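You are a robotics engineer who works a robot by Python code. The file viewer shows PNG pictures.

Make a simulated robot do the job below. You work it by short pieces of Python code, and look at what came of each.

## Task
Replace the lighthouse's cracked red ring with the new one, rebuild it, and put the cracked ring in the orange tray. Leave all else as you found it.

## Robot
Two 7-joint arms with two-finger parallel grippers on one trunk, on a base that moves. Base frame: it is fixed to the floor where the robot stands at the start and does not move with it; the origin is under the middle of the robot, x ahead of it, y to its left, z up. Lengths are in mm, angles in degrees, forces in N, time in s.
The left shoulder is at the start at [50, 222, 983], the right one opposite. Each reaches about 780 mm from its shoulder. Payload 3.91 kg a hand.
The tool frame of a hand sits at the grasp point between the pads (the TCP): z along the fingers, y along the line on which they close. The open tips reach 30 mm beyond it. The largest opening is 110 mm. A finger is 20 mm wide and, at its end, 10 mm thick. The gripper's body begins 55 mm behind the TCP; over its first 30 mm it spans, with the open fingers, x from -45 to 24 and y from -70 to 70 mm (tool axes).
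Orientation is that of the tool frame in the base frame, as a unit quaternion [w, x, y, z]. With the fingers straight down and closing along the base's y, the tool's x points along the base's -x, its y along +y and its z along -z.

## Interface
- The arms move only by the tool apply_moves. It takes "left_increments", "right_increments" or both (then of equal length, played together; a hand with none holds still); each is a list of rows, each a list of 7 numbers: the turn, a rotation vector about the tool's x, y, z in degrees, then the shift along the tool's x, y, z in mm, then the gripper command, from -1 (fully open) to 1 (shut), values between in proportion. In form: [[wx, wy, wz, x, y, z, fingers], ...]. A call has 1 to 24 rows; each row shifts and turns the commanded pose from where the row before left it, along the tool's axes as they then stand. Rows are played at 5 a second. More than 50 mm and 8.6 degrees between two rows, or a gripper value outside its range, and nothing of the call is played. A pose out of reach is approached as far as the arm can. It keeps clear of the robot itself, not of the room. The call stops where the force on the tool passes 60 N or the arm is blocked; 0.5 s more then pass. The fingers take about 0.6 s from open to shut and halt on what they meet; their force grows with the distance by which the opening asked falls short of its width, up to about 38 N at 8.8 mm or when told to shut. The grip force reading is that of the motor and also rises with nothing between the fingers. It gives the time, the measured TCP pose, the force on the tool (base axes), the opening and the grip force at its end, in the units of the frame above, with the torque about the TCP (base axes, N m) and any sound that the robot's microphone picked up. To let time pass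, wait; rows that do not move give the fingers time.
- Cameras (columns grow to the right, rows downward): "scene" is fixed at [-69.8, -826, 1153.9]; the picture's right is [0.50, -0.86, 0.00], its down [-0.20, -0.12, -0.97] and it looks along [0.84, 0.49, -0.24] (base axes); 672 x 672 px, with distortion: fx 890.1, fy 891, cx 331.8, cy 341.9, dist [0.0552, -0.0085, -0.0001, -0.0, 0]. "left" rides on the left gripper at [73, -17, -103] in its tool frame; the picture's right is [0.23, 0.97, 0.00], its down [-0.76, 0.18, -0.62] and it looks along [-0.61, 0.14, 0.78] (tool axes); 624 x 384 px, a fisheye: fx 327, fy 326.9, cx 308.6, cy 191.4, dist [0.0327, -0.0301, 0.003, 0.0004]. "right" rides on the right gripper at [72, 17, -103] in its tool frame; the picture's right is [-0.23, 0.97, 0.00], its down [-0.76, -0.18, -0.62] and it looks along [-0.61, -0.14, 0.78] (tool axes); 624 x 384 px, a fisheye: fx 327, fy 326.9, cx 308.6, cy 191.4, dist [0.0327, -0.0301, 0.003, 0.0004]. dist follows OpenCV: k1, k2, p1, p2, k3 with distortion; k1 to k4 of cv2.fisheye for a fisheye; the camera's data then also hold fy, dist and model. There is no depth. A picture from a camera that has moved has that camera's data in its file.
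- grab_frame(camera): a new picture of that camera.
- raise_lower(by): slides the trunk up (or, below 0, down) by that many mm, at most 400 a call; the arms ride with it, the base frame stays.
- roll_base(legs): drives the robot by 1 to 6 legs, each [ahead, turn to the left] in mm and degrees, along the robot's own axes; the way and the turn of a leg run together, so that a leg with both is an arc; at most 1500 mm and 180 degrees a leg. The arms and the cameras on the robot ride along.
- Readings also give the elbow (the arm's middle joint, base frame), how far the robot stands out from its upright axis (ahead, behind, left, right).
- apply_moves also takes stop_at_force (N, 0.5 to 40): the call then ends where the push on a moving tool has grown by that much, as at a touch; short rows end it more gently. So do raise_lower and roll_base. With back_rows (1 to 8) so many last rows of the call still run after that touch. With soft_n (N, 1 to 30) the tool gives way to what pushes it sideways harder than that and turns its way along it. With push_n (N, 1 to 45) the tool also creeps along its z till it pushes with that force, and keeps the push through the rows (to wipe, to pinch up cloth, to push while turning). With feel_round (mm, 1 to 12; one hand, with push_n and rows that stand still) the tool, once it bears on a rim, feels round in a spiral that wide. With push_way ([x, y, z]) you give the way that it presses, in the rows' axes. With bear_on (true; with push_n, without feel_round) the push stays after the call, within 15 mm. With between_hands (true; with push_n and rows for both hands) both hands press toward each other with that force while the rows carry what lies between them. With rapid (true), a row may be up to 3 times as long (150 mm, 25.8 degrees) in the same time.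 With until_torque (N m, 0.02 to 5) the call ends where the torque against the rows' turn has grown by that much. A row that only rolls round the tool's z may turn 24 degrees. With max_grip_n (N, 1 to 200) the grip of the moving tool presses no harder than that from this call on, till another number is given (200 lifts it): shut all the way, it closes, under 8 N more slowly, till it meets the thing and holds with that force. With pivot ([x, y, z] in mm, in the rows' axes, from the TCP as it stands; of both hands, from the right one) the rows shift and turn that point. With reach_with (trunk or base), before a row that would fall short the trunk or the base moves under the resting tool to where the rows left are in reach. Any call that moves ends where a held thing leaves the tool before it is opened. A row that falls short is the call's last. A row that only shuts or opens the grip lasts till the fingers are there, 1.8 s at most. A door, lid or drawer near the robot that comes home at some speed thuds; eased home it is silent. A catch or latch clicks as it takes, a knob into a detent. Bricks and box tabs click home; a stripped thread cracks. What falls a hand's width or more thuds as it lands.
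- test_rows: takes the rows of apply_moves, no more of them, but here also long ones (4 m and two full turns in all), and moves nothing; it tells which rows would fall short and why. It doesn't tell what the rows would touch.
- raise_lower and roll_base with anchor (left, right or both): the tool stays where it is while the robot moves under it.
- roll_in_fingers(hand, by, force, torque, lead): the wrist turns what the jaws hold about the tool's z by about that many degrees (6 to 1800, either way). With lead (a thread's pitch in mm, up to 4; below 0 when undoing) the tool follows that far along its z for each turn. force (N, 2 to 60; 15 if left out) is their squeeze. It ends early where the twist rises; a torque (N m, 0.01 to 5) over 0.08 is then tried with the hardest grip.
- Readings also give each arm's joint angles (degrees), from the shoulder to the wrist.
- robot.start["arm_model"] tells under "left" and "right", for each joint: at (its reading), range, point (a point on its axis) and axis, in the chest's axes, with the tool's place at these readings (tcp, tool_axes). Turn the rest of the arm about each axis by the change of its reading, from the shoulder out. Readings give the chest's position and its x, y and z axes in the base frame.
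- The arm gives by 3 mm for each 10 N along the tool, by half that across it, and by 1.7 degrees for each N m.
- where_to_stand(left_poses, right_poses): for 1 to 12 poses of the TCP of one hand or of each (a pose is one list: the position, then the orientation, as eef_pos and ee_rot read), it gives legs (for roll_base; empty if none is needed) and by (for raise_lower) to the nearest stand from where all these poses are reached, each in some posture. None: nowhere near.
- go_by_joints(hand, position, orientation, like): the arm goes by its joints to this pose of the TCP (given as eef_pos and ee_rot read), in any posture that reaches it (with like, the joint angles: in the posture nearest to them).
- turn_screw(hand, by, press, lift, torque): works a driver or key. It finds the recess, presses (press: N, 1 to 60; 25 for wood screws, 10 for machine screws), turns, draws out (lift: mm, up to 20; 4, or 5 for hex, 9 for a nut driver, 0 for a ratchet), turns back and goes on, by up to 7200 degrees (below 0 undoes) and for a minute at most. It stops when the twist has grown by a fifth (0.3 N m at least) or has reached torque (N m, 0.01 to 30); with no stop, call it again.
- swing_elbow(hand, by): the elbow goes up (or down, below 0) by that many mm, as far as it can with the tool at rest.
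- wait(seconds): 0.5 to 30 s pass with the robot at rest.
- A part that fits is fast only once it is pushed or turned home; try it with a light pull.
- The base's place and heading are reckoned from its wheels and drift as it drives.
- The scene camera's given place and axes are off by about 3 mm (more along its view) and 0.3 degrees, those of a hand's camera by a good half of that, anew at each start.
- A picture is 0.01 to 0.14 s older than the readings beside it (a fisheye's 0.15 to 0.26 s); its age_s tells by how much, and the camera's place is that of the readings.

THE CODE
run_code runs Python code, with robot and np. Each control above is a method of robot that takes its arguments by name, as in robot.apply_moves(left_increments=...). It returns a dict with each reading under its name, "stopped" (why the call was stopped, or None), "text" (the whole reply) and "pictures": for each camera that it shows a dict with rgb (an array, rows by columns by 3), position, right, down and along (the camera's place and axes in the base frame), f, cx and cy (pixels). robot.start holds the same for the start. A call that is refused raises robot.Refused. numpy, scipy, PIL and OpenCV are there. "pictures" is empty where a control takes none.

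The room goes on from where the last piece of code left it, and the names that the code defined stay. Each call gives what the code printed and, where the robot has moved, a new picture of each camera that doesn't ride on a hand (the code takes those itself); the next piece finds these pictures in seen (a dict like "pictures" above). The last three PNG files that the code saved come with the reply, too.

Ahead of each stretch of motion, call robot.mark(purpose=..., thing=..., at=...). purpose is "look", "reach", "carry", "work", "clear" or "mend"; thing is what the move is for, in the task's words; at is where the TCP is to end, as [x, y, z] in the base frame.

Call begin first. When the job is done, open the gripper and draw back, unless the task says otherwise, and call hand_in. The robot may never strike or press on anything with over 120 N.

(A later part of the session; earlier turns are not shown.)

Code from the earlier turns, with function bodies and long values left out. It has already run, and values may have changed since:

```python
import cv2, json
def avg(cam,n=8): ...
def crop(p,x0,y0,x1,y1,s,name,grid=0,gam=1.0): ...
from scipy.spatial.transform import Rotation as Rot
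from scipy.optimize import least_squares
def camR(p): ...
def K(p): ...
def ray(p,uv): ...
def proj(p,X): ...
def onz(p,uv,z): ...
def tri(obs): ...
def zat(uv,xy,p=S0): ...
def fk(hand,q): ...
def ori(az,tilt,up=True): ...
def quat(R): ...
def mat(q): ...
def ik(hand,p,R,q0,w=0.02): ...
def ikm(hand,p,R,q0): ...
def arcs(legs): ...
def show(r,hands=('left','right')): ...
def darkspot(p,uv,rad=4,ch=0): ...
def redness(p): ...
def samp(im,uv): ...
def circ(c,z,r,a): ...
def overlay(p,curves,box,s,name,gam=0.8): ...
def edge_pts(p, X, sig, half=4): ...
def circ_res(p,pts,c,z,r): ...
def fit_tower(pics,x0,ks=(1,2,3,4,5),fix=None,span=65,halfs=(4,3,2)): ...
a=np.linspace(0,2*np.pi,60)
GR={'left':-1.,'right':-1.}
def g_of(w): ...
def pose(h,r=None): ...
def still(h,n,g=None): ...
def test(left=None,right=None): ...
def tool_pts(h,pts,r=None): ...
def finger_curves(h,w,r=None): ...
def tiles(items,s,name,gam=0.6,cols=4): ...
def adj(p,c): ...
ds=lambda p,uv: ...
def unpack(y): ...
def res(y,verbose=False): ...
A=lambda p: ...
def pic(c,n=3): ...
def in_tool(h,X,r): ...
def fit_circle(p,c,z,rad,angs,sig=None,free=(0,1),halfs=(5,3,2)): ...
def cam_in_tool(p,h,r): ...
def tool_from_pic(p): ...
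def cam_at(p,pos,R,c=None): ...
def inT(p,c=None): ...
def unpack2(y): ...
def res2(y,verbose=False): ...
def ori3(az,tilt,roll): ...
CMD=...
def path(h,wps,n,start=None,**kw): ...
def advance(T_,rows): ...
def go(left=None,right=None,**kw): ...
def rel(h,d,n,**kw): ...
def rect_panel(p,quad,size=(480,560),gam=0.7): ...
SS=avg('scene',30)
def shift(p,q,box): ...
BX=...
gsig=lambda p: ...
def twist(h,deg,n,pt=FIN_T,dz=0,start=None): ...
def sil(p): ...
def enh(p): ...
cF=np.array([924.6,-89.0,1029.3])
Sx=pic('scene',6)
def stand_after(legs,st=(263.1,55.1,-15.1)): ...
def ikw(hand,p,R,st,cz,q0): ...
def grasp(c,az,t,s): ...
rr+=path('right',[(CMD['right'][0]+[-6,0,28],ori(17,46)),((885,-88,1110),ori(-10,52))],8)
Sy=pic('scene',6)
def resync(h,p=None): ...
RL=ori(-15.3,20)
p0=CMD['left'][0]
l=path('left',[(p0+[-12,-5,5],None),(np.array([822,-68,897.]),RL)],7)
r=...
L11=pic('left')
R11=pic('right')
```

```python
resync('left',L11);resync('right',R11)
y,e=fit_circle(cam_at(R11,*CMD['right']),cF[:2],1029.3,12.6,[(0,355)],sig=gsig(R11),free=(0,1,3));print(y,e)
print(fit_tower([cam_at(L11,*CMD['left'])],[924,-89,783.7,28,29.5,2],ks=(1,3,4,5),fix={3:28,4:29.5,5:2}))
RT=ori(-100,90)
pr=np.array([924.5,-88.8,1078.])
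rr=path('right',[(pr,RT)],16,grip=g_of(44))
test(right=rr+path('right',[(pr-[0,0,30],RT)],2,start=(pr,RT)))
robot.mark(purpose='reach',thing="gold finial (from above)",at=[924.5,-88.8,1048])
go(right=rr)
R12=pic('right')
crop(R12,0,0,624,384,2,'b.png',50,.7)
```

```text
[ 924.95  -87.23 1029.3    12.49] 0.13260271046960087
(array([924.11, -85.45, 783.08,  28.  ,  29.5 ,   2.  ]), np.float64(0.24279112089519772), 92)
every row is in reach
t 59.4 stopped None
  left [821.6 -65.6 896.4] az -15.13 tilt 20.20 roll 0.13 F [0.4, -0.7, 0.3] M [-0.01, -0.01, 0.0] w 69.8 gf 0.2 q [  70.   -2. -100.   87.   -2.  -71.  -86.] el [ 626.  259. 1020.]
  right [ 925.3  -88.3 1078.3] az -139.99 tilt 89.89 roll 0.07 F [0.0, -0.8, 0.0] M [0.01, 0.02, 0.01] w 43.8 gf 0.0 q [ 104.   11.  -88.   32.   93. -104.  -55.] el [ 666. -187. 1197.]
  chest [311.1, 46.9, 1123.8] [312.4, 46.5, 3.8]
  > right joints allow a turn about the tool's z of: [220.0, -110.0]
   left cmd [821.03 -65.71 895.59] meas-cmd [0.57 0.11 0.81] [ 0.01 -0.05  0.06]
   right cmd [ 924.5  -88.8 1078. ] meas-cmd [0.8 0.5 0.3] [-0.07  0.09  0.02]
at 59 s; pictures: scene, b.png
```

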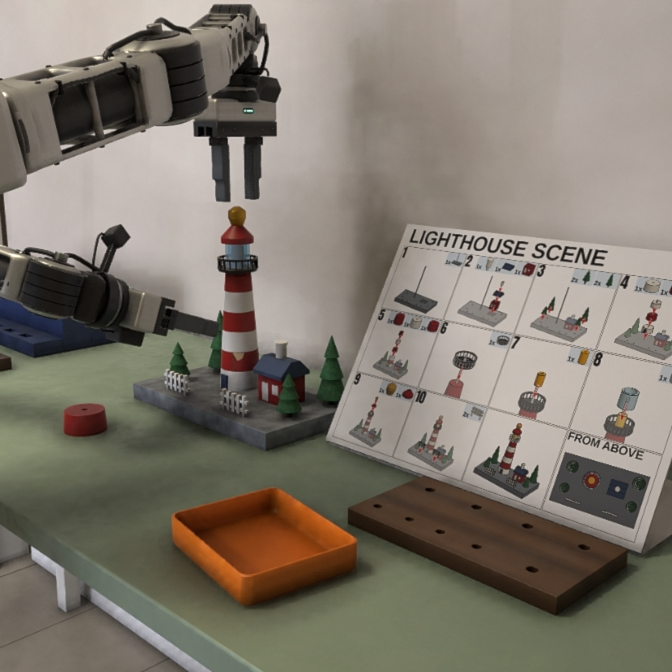

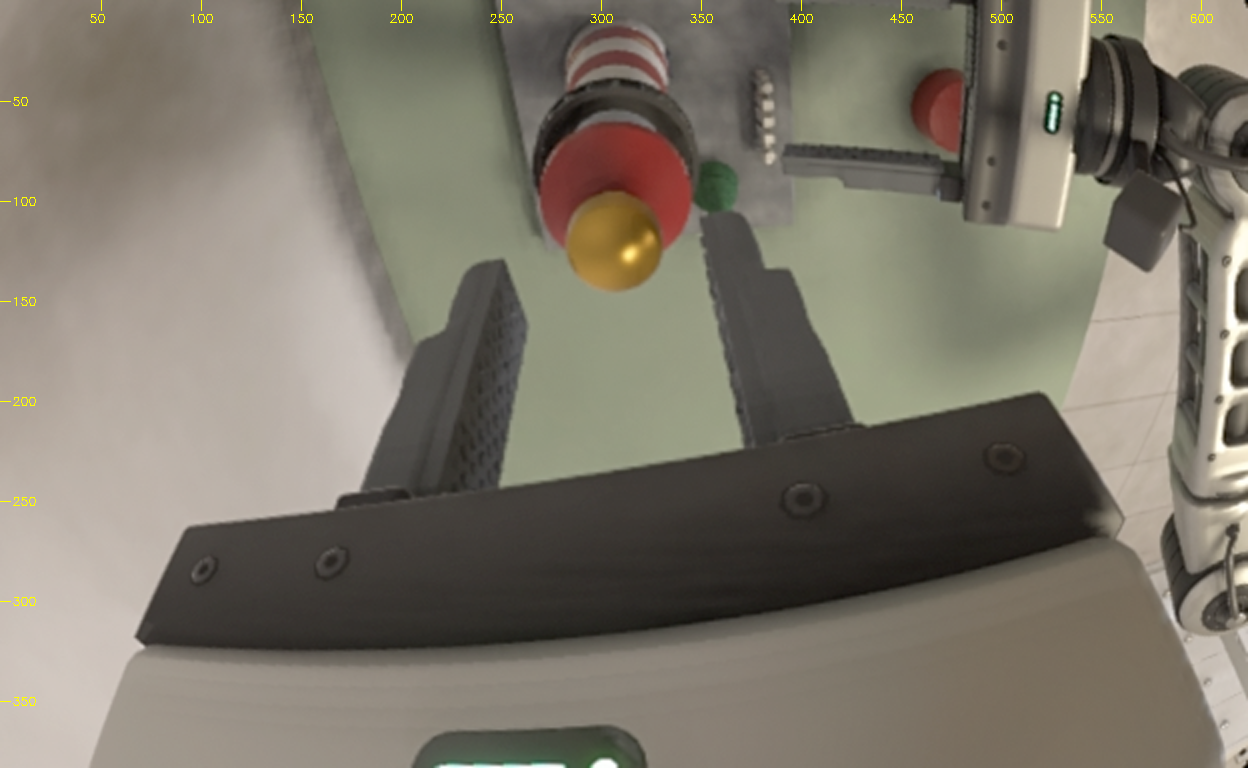

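```python
def ball_center(p,c0,r0,sig):
    th=np.radians(np.arange(0,360,5)); s=np.arange(r0-5,r0+5,.2); c=np.array(c0,float)
    for it in range(3):
        pts=[]
        for t_ in th:
            d=np.array([np.cos(t_),np.sin(t_)]); v=samp(sig,c+s[:,None]*d); g=-np.gradient(cv2.GaussianBlur(v.reshape(-1,1),(1,0),0,sigmaY=3).ravel())
            w=np.clip(g-0.6*g.max(),0,None); pts.append(c+d*(w*s).sum()/w.sum())
        pts=np.array(pts); f=least_squares(lambda y:np.linalg.norm(pts-y[:2],axis=1)-y[2],[*c,r0],loss='soft_l1',f_scale=.3); c=f.x[:2]
    return c,f.x[2]
c12,rad=ball_center(R12,(307,120.5),24,gsig(R12)); c11,rad1=ball_center(R11,(330.5,113),20,gsig(R11));print(c12,rad,c11,rad1)
p12=cam_at(R12,*CMD['right']); p11=cam_at(R11,*tool_from_pic(R11))
print(tri([(p12,c12),(p11,c11)])); print(onz(p12,c12,1029),onz(p12,c12,1028),tool_from_pic(R12)[0])
for z in (997,):
    y,e=fit_circle(p12,(924.5,-88),z,22.5,[(-100,100)],sig=p12['rgb'][...,0].astype(float),free=(0,1,3));print(y,e)
Sy=pic('scene',8)
overlay(A(Sy),finger_curves('right',43.8)+[circ((924.5,-88),1033,12.3,a),circ((924.5,-88),1025,12.3,a)],(200,160,280,250),10,'a.png')
```

```text
[306.67 120.16] 24.217585641626748 [330.31 112.56] 19.422141275915333
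(array([ 924.27,  -87.61, 1029.25]), [array([-0.7,  0.4]), array([0.3, 0.6])])
[ 923.92  -87.57 1029.  ] [ 924.12  -87.12 1028.  ] [ 925.15  -88.72 1077.67]
[924.6  -86.23 997.    23.63] 0.6878467968639599
at 59 s; pictures: a.png
```

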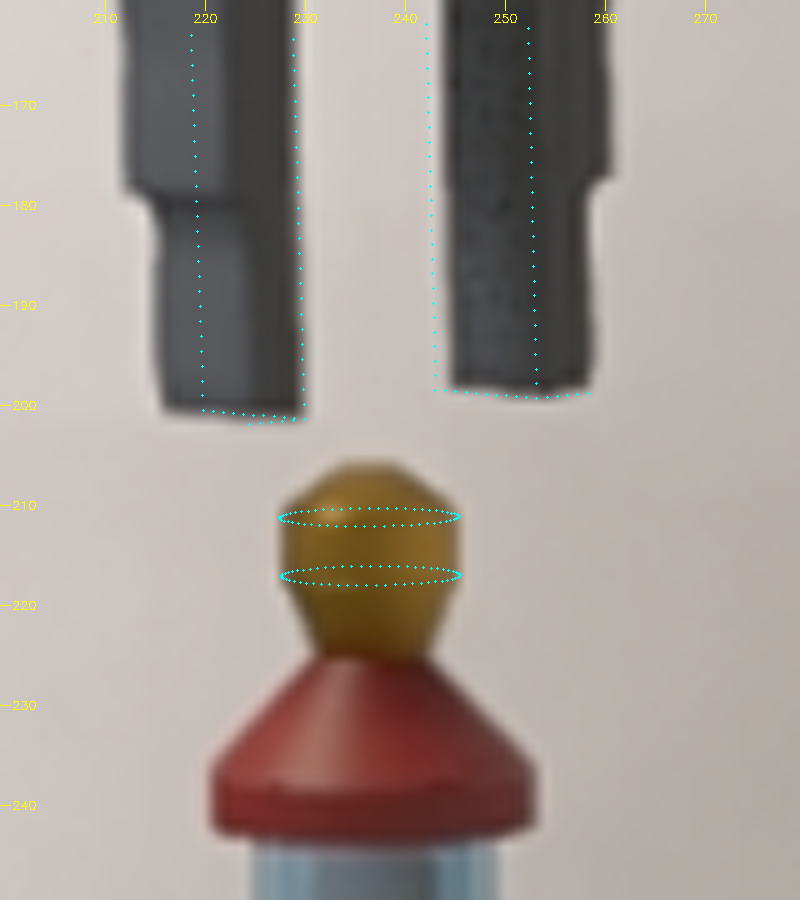

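```python
pr=np.array([924.0,-87.5,1048.])
go(right=path('right',[(pr,RT)],5,grip=g_of(34)))
R13=pic('right'); c13,rad=ball_center(R13,(303,176),28,gsig(R13)); print(c13,rad,onz(cam_at(R13,*CMD['right']),c13,1029))
robot.mark(purpose='work',thing="gold finial",at=[924,-87.5,1053])
r=robot.roll_in_fingers(hand='right',by=-1080,force=25,lead=-1.5); last=r; show(r)
R14=pic('right');Sy=pic('scene',8)
crop(Sy,190,130,290,270,8,'a.png',10,0.8);crop(R14,200,50,420,250,5,'b.png',20,0.7)
```

```text
t 61.1 stopped None
  left [821.6 -65.6 896.4] az -15.13 tilt 20.20 roll 0.13 F [-0.3, -0.3, -0.1] M [0.03, -0.02, -0.01] w 69.8 gf 0.0 q [  70.   -2. -100.   87.   -2.  -71.  -86.] el [ 626.  259. 1020.]
  right [ 923.3  -85.6 1048.1] az -49.95 tilt 89.89 roll -0.09 F [1.3, -1.2, -0.1] M [0.0, -0.03, -0.02] w 34.2 gf 0.1 q [ 101.   14.  -87.   38.   92. -102.  -52.] el [ 669. -204. 1177.]
  chest [311.0, 46.8, 1123.8] [312.4, 46.5, 3.8]
  > right joints allow a turn about the tool's z of: [220.0, -120.0]
   left cmd [821.03 -65.71 895.59] meas-cmd [0.57 0.11 0.81] [ 0.01 -0.05  0.06]
   right cmd [ 924.   -87.5 1048. ] meas-cmd [-0.7  1.9  0.1] [-0.09 -0.07  0.1 ]
code41:8: RuntimeWarning: invalid value encountered in divide
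  w=np.clip(g-0.6*g.max(),0,None); pts.append(c+d*(w*s).sum()/w.sum())
Traceback (most recent call last):
  File "code42", line 4, in <module>
    R13=pic('right'); c13,rad=ball_center(R13,(303,176),28,gsig(R13)); print(c13,rad,onz(cam_at(R13,*CMD['right']),c13,1029))
                              ~~~~~~~~~~~^^^^^^^^^^^^^^^^^^^^^^^^^^^^
  File "code41", line 9, in ball_center
    pts=np.array(pts); f=least_squares(lambda y:np.linalg.norm(pts-y[:2],axis=1)-y[2],[*c,r0],loss='soft_l1',f_scale=.3); c=f.x[:2]
                         ~~~~~~~~~~~~~^^^^^^^^^^^^^^^^^^^^^^^^^^^^^^^^^^^^^^^^^^^^^^^^^^^^^^^^^^^^^^^^^^^^^^^^^^^^^^^^^^
ValueError: Residuals are not finite in the initial point.
at 61 s; pictures: scene
```

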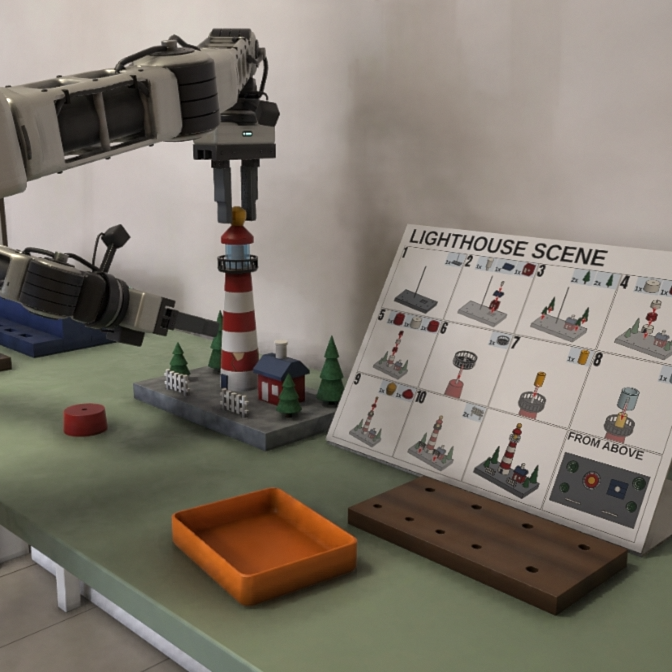

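```python
Sy=pic('scene',8)
overlay(inT(R13),[circ((0,0),15,12.3,a),circ((0,0),23,12.3,a),circ((0,0),8,3.5,a)],(230,80,390,220),7,'b.png',0.7)
crop(Sy,200,160,280,250,10,'a.png',10,0.7)
print(tool_from_pic(R13)[0])
```

```text
[ 923.89  -86.1  1048.86]
at 61 s; pictures: b.png, a.png
```

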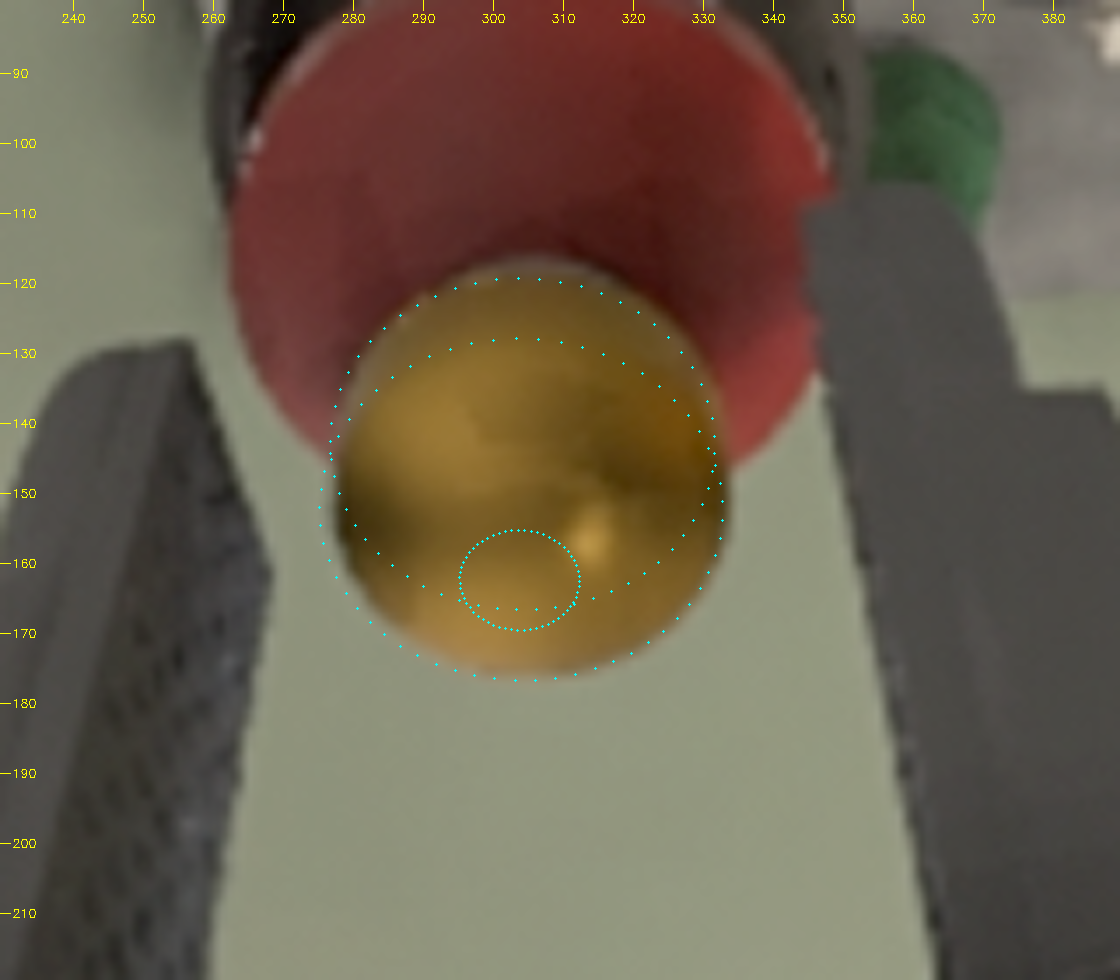

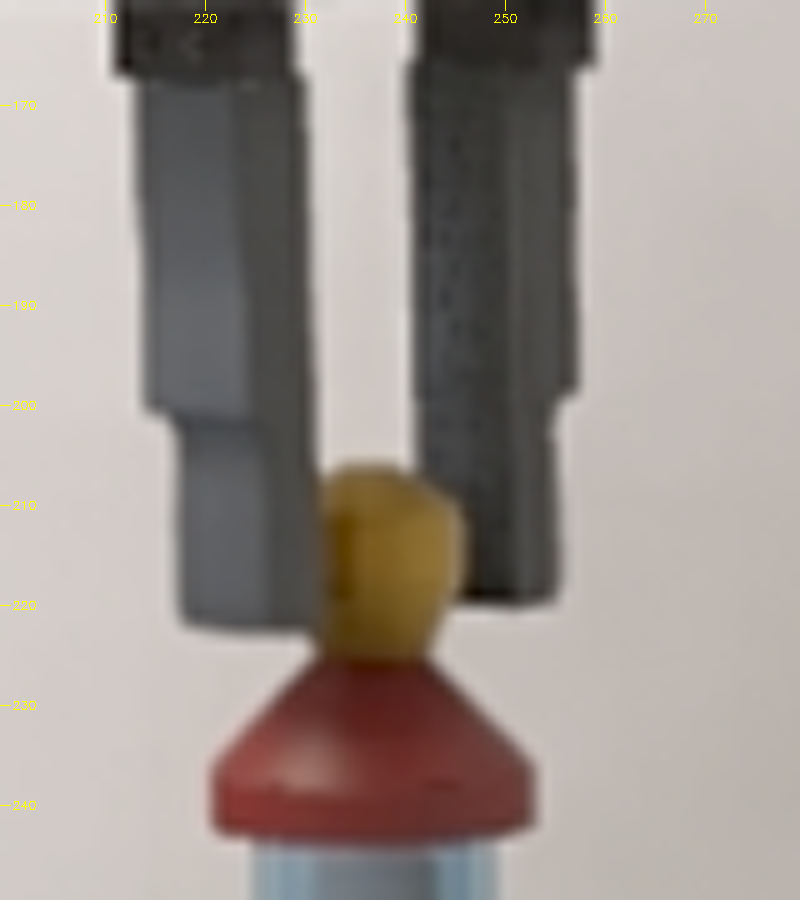

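```python
robot.mark(purpose='work',thing="gold finial",at=[924,-87.5,1053])
r=robot.roll_in_fingers(hand='right',by=-1080,force=25,lead=-1.5); last=r; show(r)
R14=pic('right');Sy=pic('scene',8)
crop(Sy,190,130,290,270,8,'a.png',10,0.8);crop(R14,200,50,420,250,5,'b.png',20,0.7)
```

```text
t 130.7 stopped None
  left [821.6 -65.6 896.4] az -15.13 tilt 20.20 roll 0.13 F [-0.1, -0.3, 1.2] M [-0.04, 0.0, 0.01] w 69.8 gf 0.1 q [  70.   -2. -100.   87.   -2.  -71.  -86.] el [ 626.  259. 1020.]
  right [ 923.6  -87.2 1053.5] az 144.23 tilt 89.01 roll -0.57 F [0.5, 0.9, 0.1] M [0.02, -0.03, -0.01] w 37.7 gf 0.1 q [  92.    9.  -53.   36.   60. -113. -155.] el [ 673. -182. 1141.]
  chest [311.0, 46.8, 1123.8] [312.4, 46.5, 3.8]
  > fingers rolled: -1000.0
  > strokes: 7
at 131 s; pictures: scene, a.png, b.png
```

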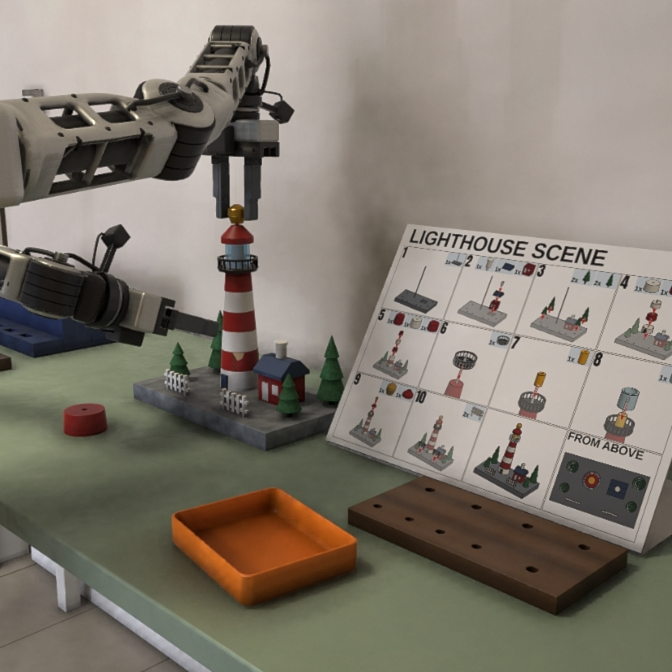

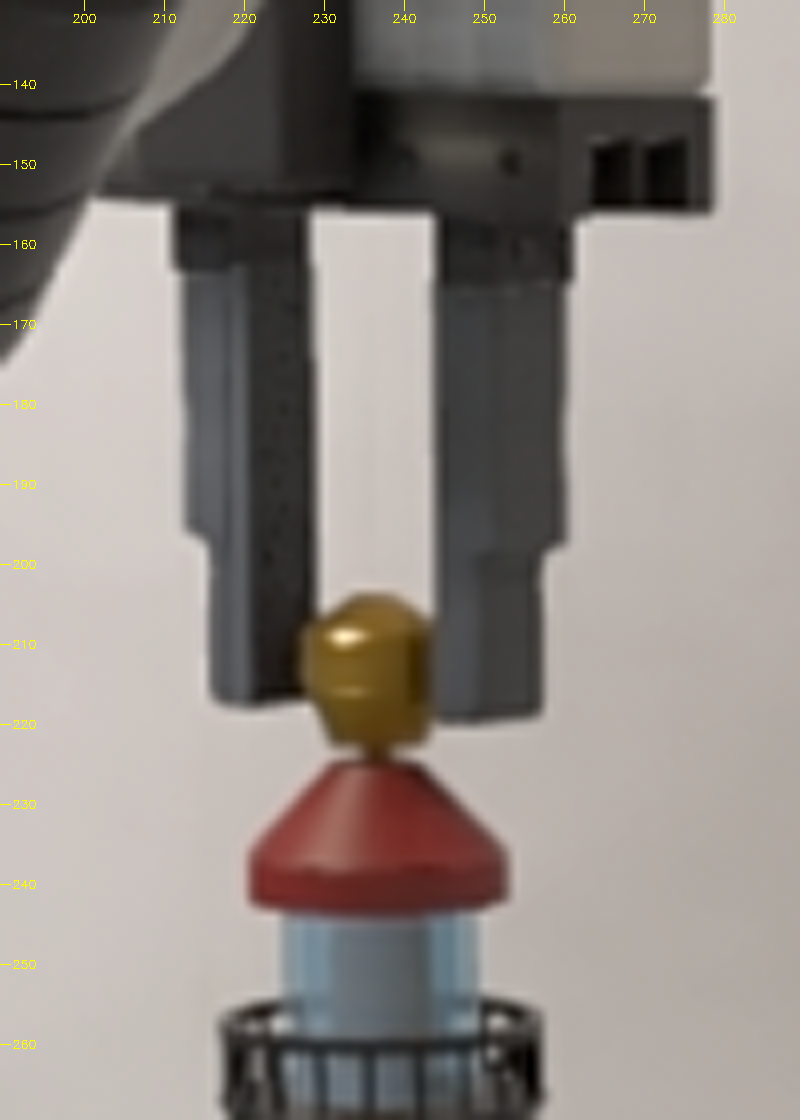

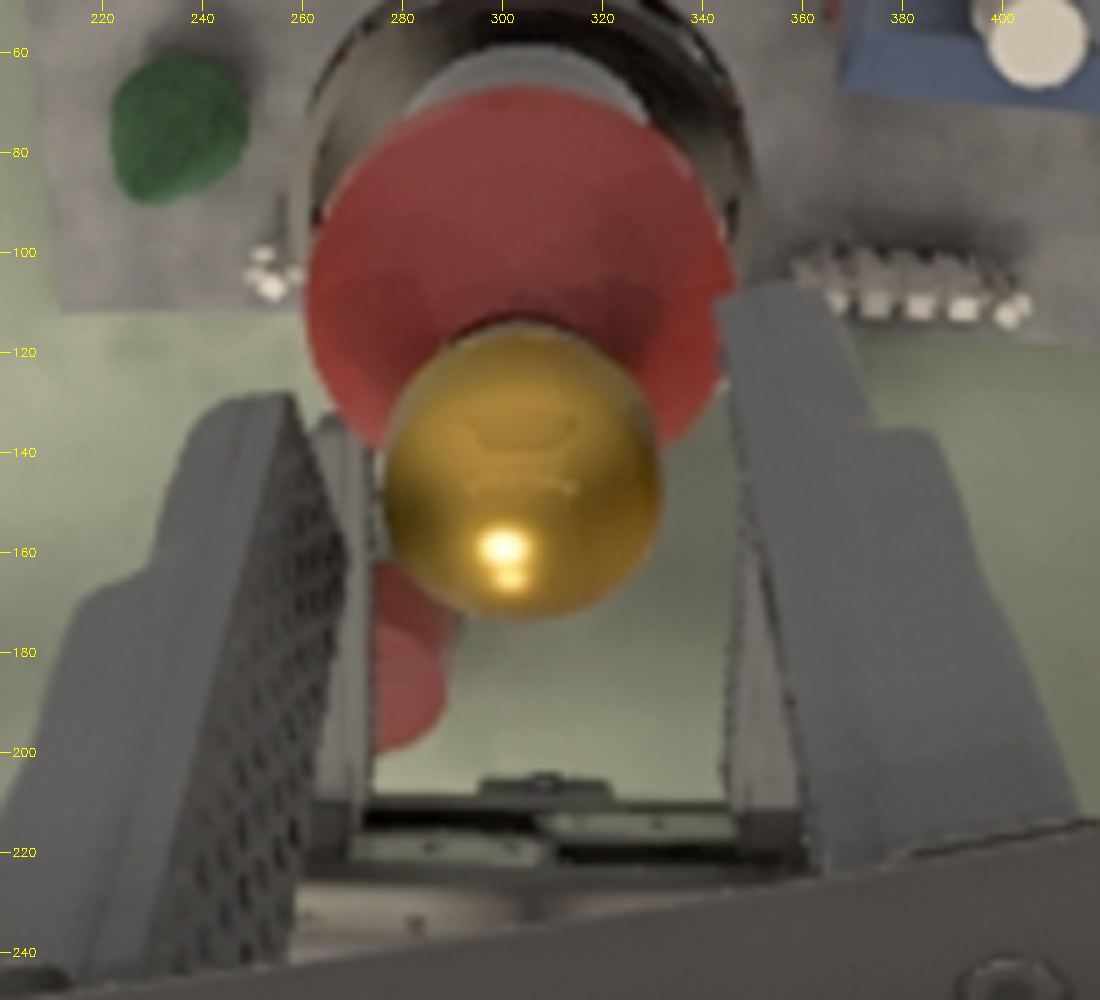

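```python
resync('right',R14); print(CMD['right'][0],np.degrees(np.arctan2(CMD['right'][1][1,0],CMD['right'][1][0,0])),CMD['right'][1][:,2]*57.3)
print(shift(SS,Sy,(226,200,247,214)))
for k in ('cornerL','cornerR','roof','treeBR'): print(k,shift(Sx,Sy,BX[k]))
c14,rad=ball_center(R14,(304,143.5),28.5,gsig(R14)); print(c14,rad,onz(cam_at(R14,*CMD['right']),c14,1032))
def roll_rows(h,deg,dz=0,g=None,step=23):
    n=int(np.ceil(abs(deg)/step)); return [[0,0,deg/n,0,0,-dz/n,float(GR[h] if g is None else g)] for _ in range(n)]
GR['right']=g_of(38)
test(right=roll_rows('right',290))
print(robot.grab_frame(camera='scene')['text'])
print(r['text'])
```

```text
[ 924.6   -86.72 1053.07] -0.4026406638120736 [ -0.82   0.57 -57.29]
Traceback (most recent call last):
  File "code45", line 3, in <module>
    print(shift(SS,Sy,(226,200,247,214)))
          ~~~~~^^^^^^^^^^^^^^^^^^^^^^^^^
  File "code27", line 6, in shift
    cc,W=cv2.findTransformECC(a_[y0:y1,x0:x1],b_[y0-m:y1+m,x0-m:x1+m],W,cv2.MOTION_TRANSLATION,(3,100,1e-6),None,1)
         ~~~~~~~~~~~~~~~~~~~~^^^^^^^^^^^^^^^^^^^^^^^^^^^^^^^^^^^^^^^^^^^^^^^^^^^^^^^^^^^^^^^^^^^^^^^^^^^^^^^^^^^^^^
cv2.error: OpenCV(4.12.0) /io/opencv/modules/video/src/ecc.cpp:589: error: (-7:Iterations do not converge) The algorithm stopped before its convergence. The correlation is going to be minimized. Images may be uncorrelated or non-overlapped in function 'findTransformECC'
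at 131 s; pictures: none, as the robot has not moved
```

```python
_shift=shift
def shift(p,q,b):
    try: return _shift(p,q,b)
    except Exception: return (np.array([np.nan]*2),0)
for k in ('cornerL','cornerR','roof','treeBR'): print(k,shift(Sx,Sy,BX[k]))
def ball_center(p,c0,r0,sig):
    th=np.radians(np.arange(0,360,5)); s=np.arange(r0-5,r0+5,.2); c=np.array(c0,float)
    for it in range(3):
        pts=[]
        for t_ in th:
            d=np.array([np.cos(t_),np.sin(t_)]); v=samp(sig,c+s[:,None]*d); g=-np.gradient(cv2.GaussianBlur(v.reshape(-1,1),(1,0),0,sigmaY=3).ravel())
            if g.max()<0.3: continue
            w=np.clip(g-0.6*g.max(),0,None); pts.append(c+d*(w*s).sum()/w.sum())
        pts=np.array(pts); f=least_squares(lambda y:np.linalg.norm(pts-y[:2],axis=1)-y[2],[*c,r0],loss='soft_l1',f_scale=.3); c=f.x[:2]
    return c,f.x[2]
c14,rad=ball_center(R14,(304,143.5),28.5,gsig(R14)); print(c14,rad,onz(cam_at(R14,*CMD['right']),c14,1032))
c13,rad=ball_center(R13,(305.5,146.5),28.5,gsig(R13)); print(c13,rad,onz(inT(R13),c13,19))
def roll_rows(h,deg,dz=0,g=None,step=23):
    n=int(np.ceil(abs(deg)/step)); return [[0,0,deg/n,0,0,-dz/n,float(GR[h] if g is None else g)] for _ in range(n)]
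GR['right']=g_of(38)
test(right=roll_rows('right',290))
print(r['text'])
```

```text
cornerL (array([ 0.07, -0.24], dtype=float32), 0.991)
cornerR (array([-0.17,  0.2 ], dtype=float32), 0.994)
roof (array([ 0.08, -0.05], dtype=float32), 0.984)
treeBR (array([0.1 , 0.09], dtype=float32), 0.995)
[303.99 144.36] 28.651810185915767 [ 925.24  -86.69 1032.  ]
[305.72 146.7 ] 28.551770077203926 [ 0.78  0.94 19.  ]
every row is in reach
t: 130.7
left_eef_pos: [821.6, -65.6, 896.4]
left_ee_rot: [0.076, 0.813, -0.107, 0.567]
left_force: [-0.1, -0.3, 1.2]
left_mean force: [0.19, 0.03, -0.06]
left_moment: [-0.04, 0.0, 0.01]
left_grip_width: 69.8
left_gripper_force: 0.1
left_joint angles: [70.3, -1.7, -100.5, 87.4, -1.5, -71.4, -85.6]
left_elbow: [626.4, 259.4, 1019.9]
right_eef_pos: [923.6, -87.2, 1053.5]
right_ee_rot: [-0.005, 1.0, -0.004, -0.007]
right_force: [0.5, 0.9, 0.1]
right_mean force: [-0.19, 0.25, -0.04]
right_moment: [0.02, -0.03, -0.01]
right_grip_width: 37.7
right_gripper_force: 0.1
right_joint angles: [91.7, 9.4, -53.0, 35.5, 59.9, -112.6, -154.9]
right_elbow: [672.7, -182.3, 1141.2]
trunk travel left (down, up): [-366.0, 117.0]
robot x, y, heading: [312.4, 46.5, 3.8]
stands out: [704.0, 293.0, 293.0, 327.0]
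chest position: [311.0, 46.8, 1123.8]
chest axes: [[0.9978, 0.0663, 0.0], [-0.0663, 0.9978, 0.0], [0.0, 0.0, 1.0]]
fingers rolled: -1000.0
strokes: 7
at 131 s; pictures: scene
```

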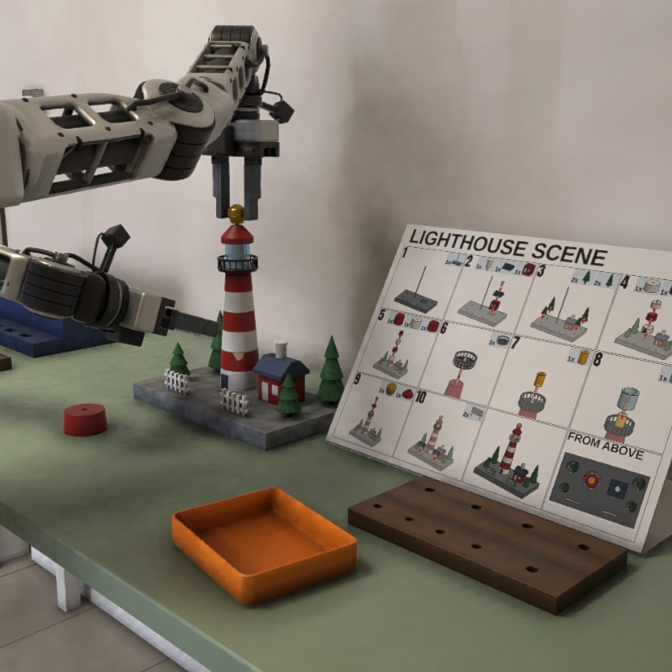

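```python
robot.mark(purpose='work',thing="gold finial",at=[924.6,-86.8,1056])
def azof(h): R=CMD[h][1]; return np.degrees(np.arctan2(R[1,0],R[0,0]))
TF=np.array([924.6,-86.9])
rr=path('right',[(np.r_[TF,1050.8],ori(azof('right')-6,90))],1,grip=g_of(36)); GR['right']=g_of(36)
rr+=roll_rows('right',274)
r=go(right=rr)
R15=pic('right'); c15,rad=ball_center(R15,(304,146),28.5,gsig(R15)); print(c15,rad,onz(inT(R15),c15,18.8),onz(cam_at(R15,*CMD['right']),c15,1032))
crop(R15,200,50,420,250,4,'b.png',20,0.7)
```

```text
t 133.7 stopped None
  left [821.5 -65.8 896.4] az -15.12 tilt 20.26 roll 0.14 F [0.3, -0.6, 0.3] M [0.02, -0.01, 0.02] w 69.8 gf 0.0 q [  70.   -2. -101.   87.   -2.  -71.  -85.] el [ 623.  263. 1022.]
  right [ 923.9  -87.5 1050.3] az 174.72 tilt 89.68 roll -0.32 F [-0.1, 0.0, 0.3] M [-0.01, 0.0, 0.04] w 35.7 gf 0.1 q [  86.    6.  -37.   38.   42. -116.  122.] el [ 673. -174. 1129.]
  chest [310.2, 47.4, 1131.1] [312.4, 46.5, 3.8]
  > right joints allow a turn about the tool's z of: [40.0, -300.0]
   left cmd [821.03 -65.71 895.59] meas-cmd [ 0.47 -0.09  0.81] [0.02 0.02 0.07]
   right cmd [ 924.6  -86.9 1050.8] meas-cmd [-0.7 -0.6 -0.5] [ 0.03  0.32 -0.15]
[302.67 146.83] 29.338377333286314 [ 1.13 -0.34 18.8 ] [ 924.47  -85.72 1032.  ]
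at 134 s; pictures: scene, b.png
```

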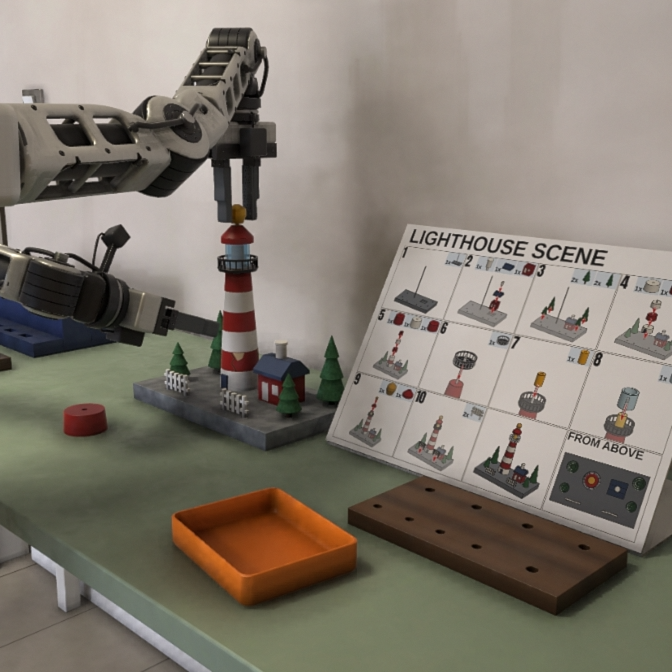

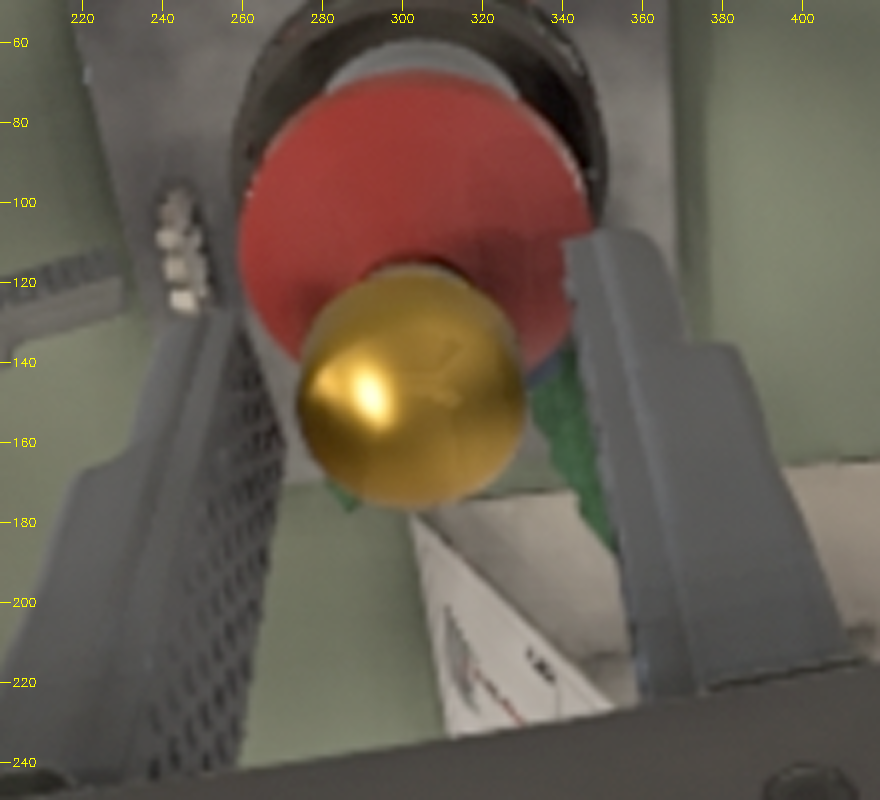

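```python
def unscrew_stroke(deg=280):
    rr=[[0,0,0,0,0,0,1.]]; GR['right']=1.
    rr+=[[0,0,0,0,0,-2.4,1.]]+roll_rows('right',-deg)+still('right',3)
    return go(right=rr,max_grip_n=25)
r=unscrew_stroke()
print(r['text'][r['text'].find('right_eef'):][:330])
Sy=pic('scene',8);crop(Sy,200,160,280,250,8,'a.png',10,0.8)
for k in ('cornerL','cornerR','roof'): print(k,shift(Sx,Sy,BX[k]))
```

```text
t 137.8 stopped None
  left [821.6 -65.5 896.3] az -15.12 tilt 20.26 roll 0.14 F [0.5, 0.6, 0.0] M [0.01, -0.01, 0.02] w 69.8 gf 0.0 q [  70.   -2. -101.   87.   -2.  -71.  -85.] el [ 623.  262. 1023.]
  right [ 924.7  -86.4 1051.8] az -180.00 tilt 89.66 roll 0.00 F [-3.2, 1.8, -4.3] M [-0.03, 0.03, -0.01] w 24.0 gf 21.9 q [  92.   12.  -61.   38.   68. -110. -153.] el [ 675. -194. 1152.]
  chest [310.7, 47.8, 1131.3] [312.4, 46.5, 3.8]
  > right joints allow a turn about the tool's z of: [330.0, -20.0]
   left cmd [821.03 -65.71 895.59] meas-cmd [0.57 0.21 0.71] [0.02 0.02 0.07]
   right cmd [ 924.6  -86.9 1053.2] meas-cmd [ 0.1  0.5 -1.4] [0.   0.34 0.4 ]
right_eef_pos: [924.7, -86.4, 1051.8]
right_ee_rot: [0.0, 1.0, 0.0, -0.003]
right_force: [-3.2, 1.8, -4.3]
right_mean force: [-2.18, 1.68, -4.12]
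right_moment: [-0.03, 0.03, -0.01]
right_grip_width: 24.0
right_gripper_force: 21.9
right_joint angles: [92.2, 11.7, -61.0, 38.3, 67.5, -109.9, -153.0]
right_elbow: [674.6, -193.8, 115
cornerL (array([ 0.08, -0.29], dtype=float32), 0.99)
cornerR (array([0.05, 0.15], dtype=float32), 0.995)
roof (array([ 0.1 , -0.05], dtype=float32), 0.985)
at 138 s; pictures: scene, a.png
```

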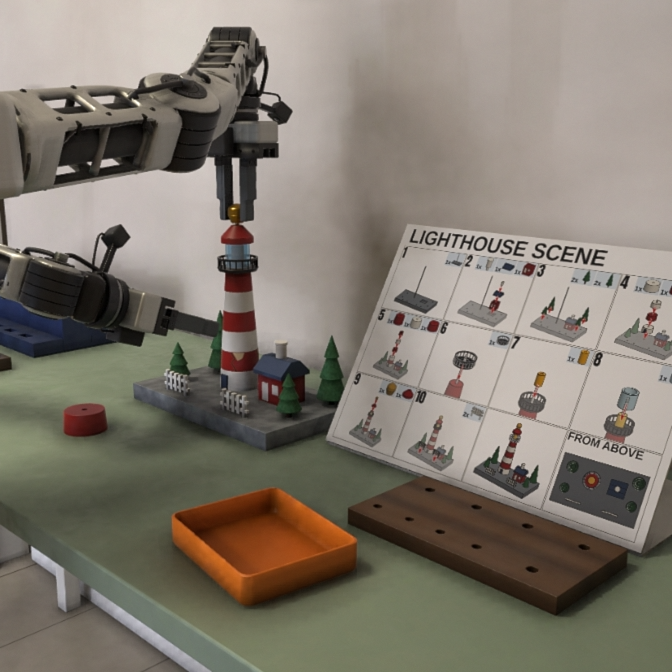

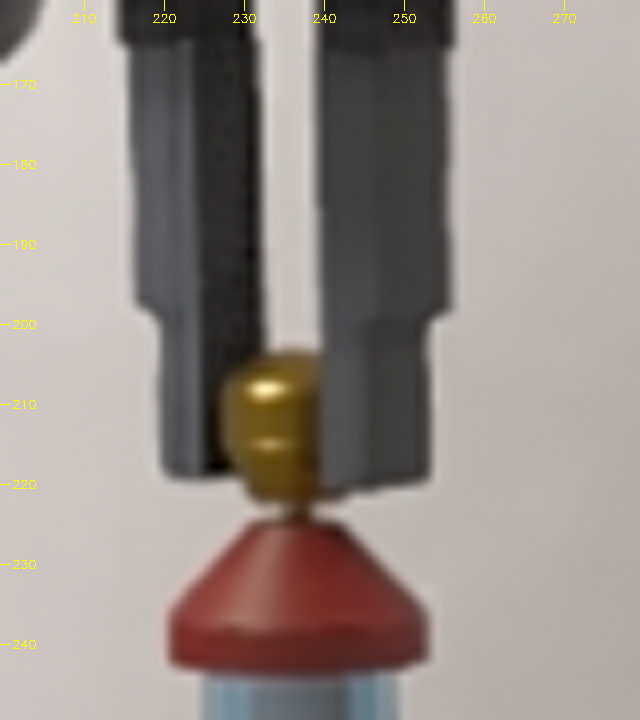

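```python
turned=1325
for i in range(5):
    R_=CMD['right'][1]; d=R_.T@np.array([-0.3,0.3,0]) if i==0 else np.zeros(3)
    GR['right']=g_of(35)
    rr=[[0,0,0,float(d[0]),float(d[1]),1.6,1.]]+still('right',1)+roll_rows('right',280)
    r=go(right=rr,quiet=True)
    if r['stopped']: show(r); break
    rr=[[0,0,0,0,0,0,1.]]; GR['right']=1.
    rr+=[[0,0,0,0,0,-2.4,1.]]+roll_rows('right',-280)+still('right',3)
    r=go(right=rr,max_grip_n=25,quiet=True); turned+=280
    print(turned,r['stopped'],r['right_eef_pos'],CMD['right'][0],r.get('right_mean force'),r['right_grip_width'],np.round(r['right_joint angles']))
    if r['stopped'] or r['right_mean force'][2]>-1.8: break
show(r)
Sy=pic('scene',8);crop(Sy,200,160,280,250,8,'a.png',10,0.8)
for k in ('cornerL','cornerR','roof'): print(k,shift(Sx,Sy,BX[k]))
```

```text
1605 None [923.8, -86.3, 1052.9] [ 924.3  -86.6 1054. ] [-0.31, 0.67, -0.7] 24.0 [  93.   12.  -61.   38.   68. -110. -153.]
t 145.9 stopped None
  left [821.5 -65.5 896.5] az -15.13 tilt 20.20 roll 0.13 F [-0.8, -0.1, 0.0] M [-0.01, 0.01, -0.03] w 69.8 gf 0.0 q [  70.   -2. -101.   87.   -2.  -71.  -85.] el [ 627.  260. 1023.]
  right [ 923.8  -86.3 1052.9] az 146.20 tilt 89.59 roll -0.23 F [-0.5, -1.2, 0.0] M [-0.02, 0.0, 0.01] w 24.0 gf 22.3 q [  93.   12.  -61.   38.   68. -110. -153.] el [ 673. -193. 1152.]
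  chest [310.9, 47.0, 1130.1] [312.4, 46.5, 3.8]
  > right joints allow a turn about the tool's z of: [330.0, -20.0]
cornerL (array([ 0.07, -0.29], dtype=float32), 0.99)
cornerR (array([0.08, 0.14], dtype=float32), 0.995)
roof (array([ 0.09, -0.01], dtype=float32), 0.984)
at 146 s; pictures: scene, a.png
```

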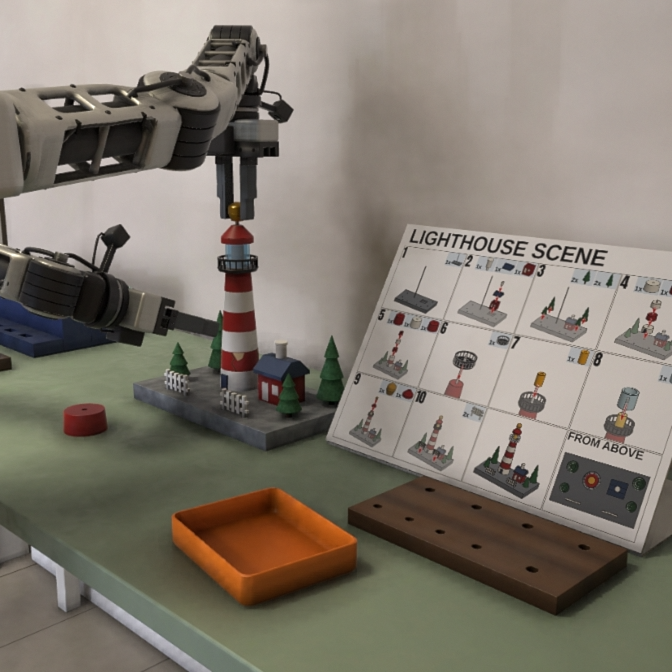

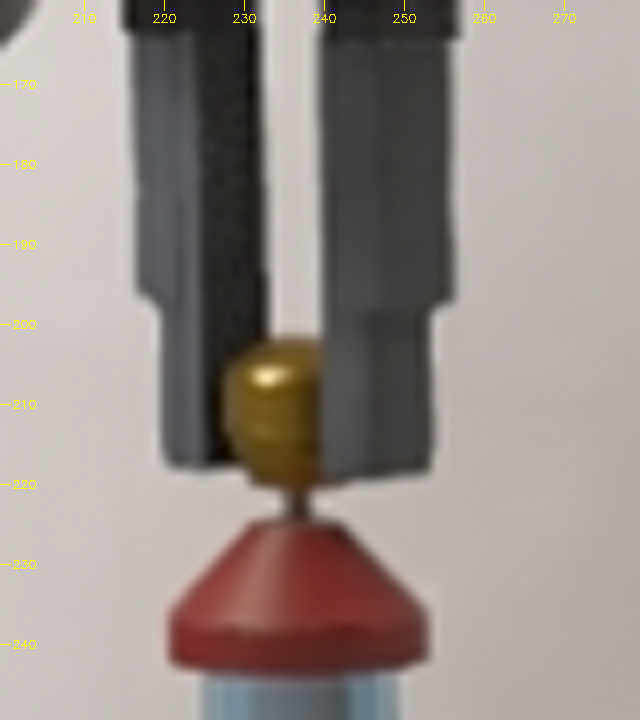

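```python
R16=pic('right',6); FINCMD=[CMD['right'][0].copy(),CMD['right'][1].copy()]
FP=np.array([690,-240.])
robot.mark(purpose='carry',thing="gold finial",at=[690,-240,794])
r=go(right=rel('right',(0,0,18),5,ease=False),stop_at_force=7)
R17=pic('right',10);Sy=pic('scene',16)
crop(Sy,210,180,265,250,14,'a.png',10,0.8);crop(R17,250,50,370,190,8,'b.png',10,0.7)
```

```text
t 147.3 stopped None
  left [821.6 -65.6 896.4] az -15.13 tilt 20.20 roll 0.13 F [-0.1, 0.2, -0.1] M [-0.02, 0.0, 0.01] w 69.8 gf 0.1 q [  70.   -2. -101.   87.   -2.  -71.  -85.] el [ 624.  260. 1024.]
  right [ 925.2  -87.  1072.4] az 134.83 tilt 89.68 roll -0.23 F [0.4, 0.1, -0.6] M [0.0, 0.01, 0.0] w 24.0 gf 22.5 q [  95.   10.  -61.   35.   68. -111. -154.] el [ 671. -188. 1167.]
  chest [310.9, 46.9, 1130.1] [312.4, 46.5, 3.8]
  > right joints allow a turn about the tool's z of: [330.0, -20.0]
   left cmd [821.03 -65.71 895.59] meas-cmd [0.57 0.11 0.81] [ 0.01 -0.05  0.06]
   right cmd [ 924.3  -86.6 1072. ] meas-cmd [ 0.9 -0.4  0.4] [0.23 0.23 0.06]
at 147 s; pictures: scene, a.png, b.png
```

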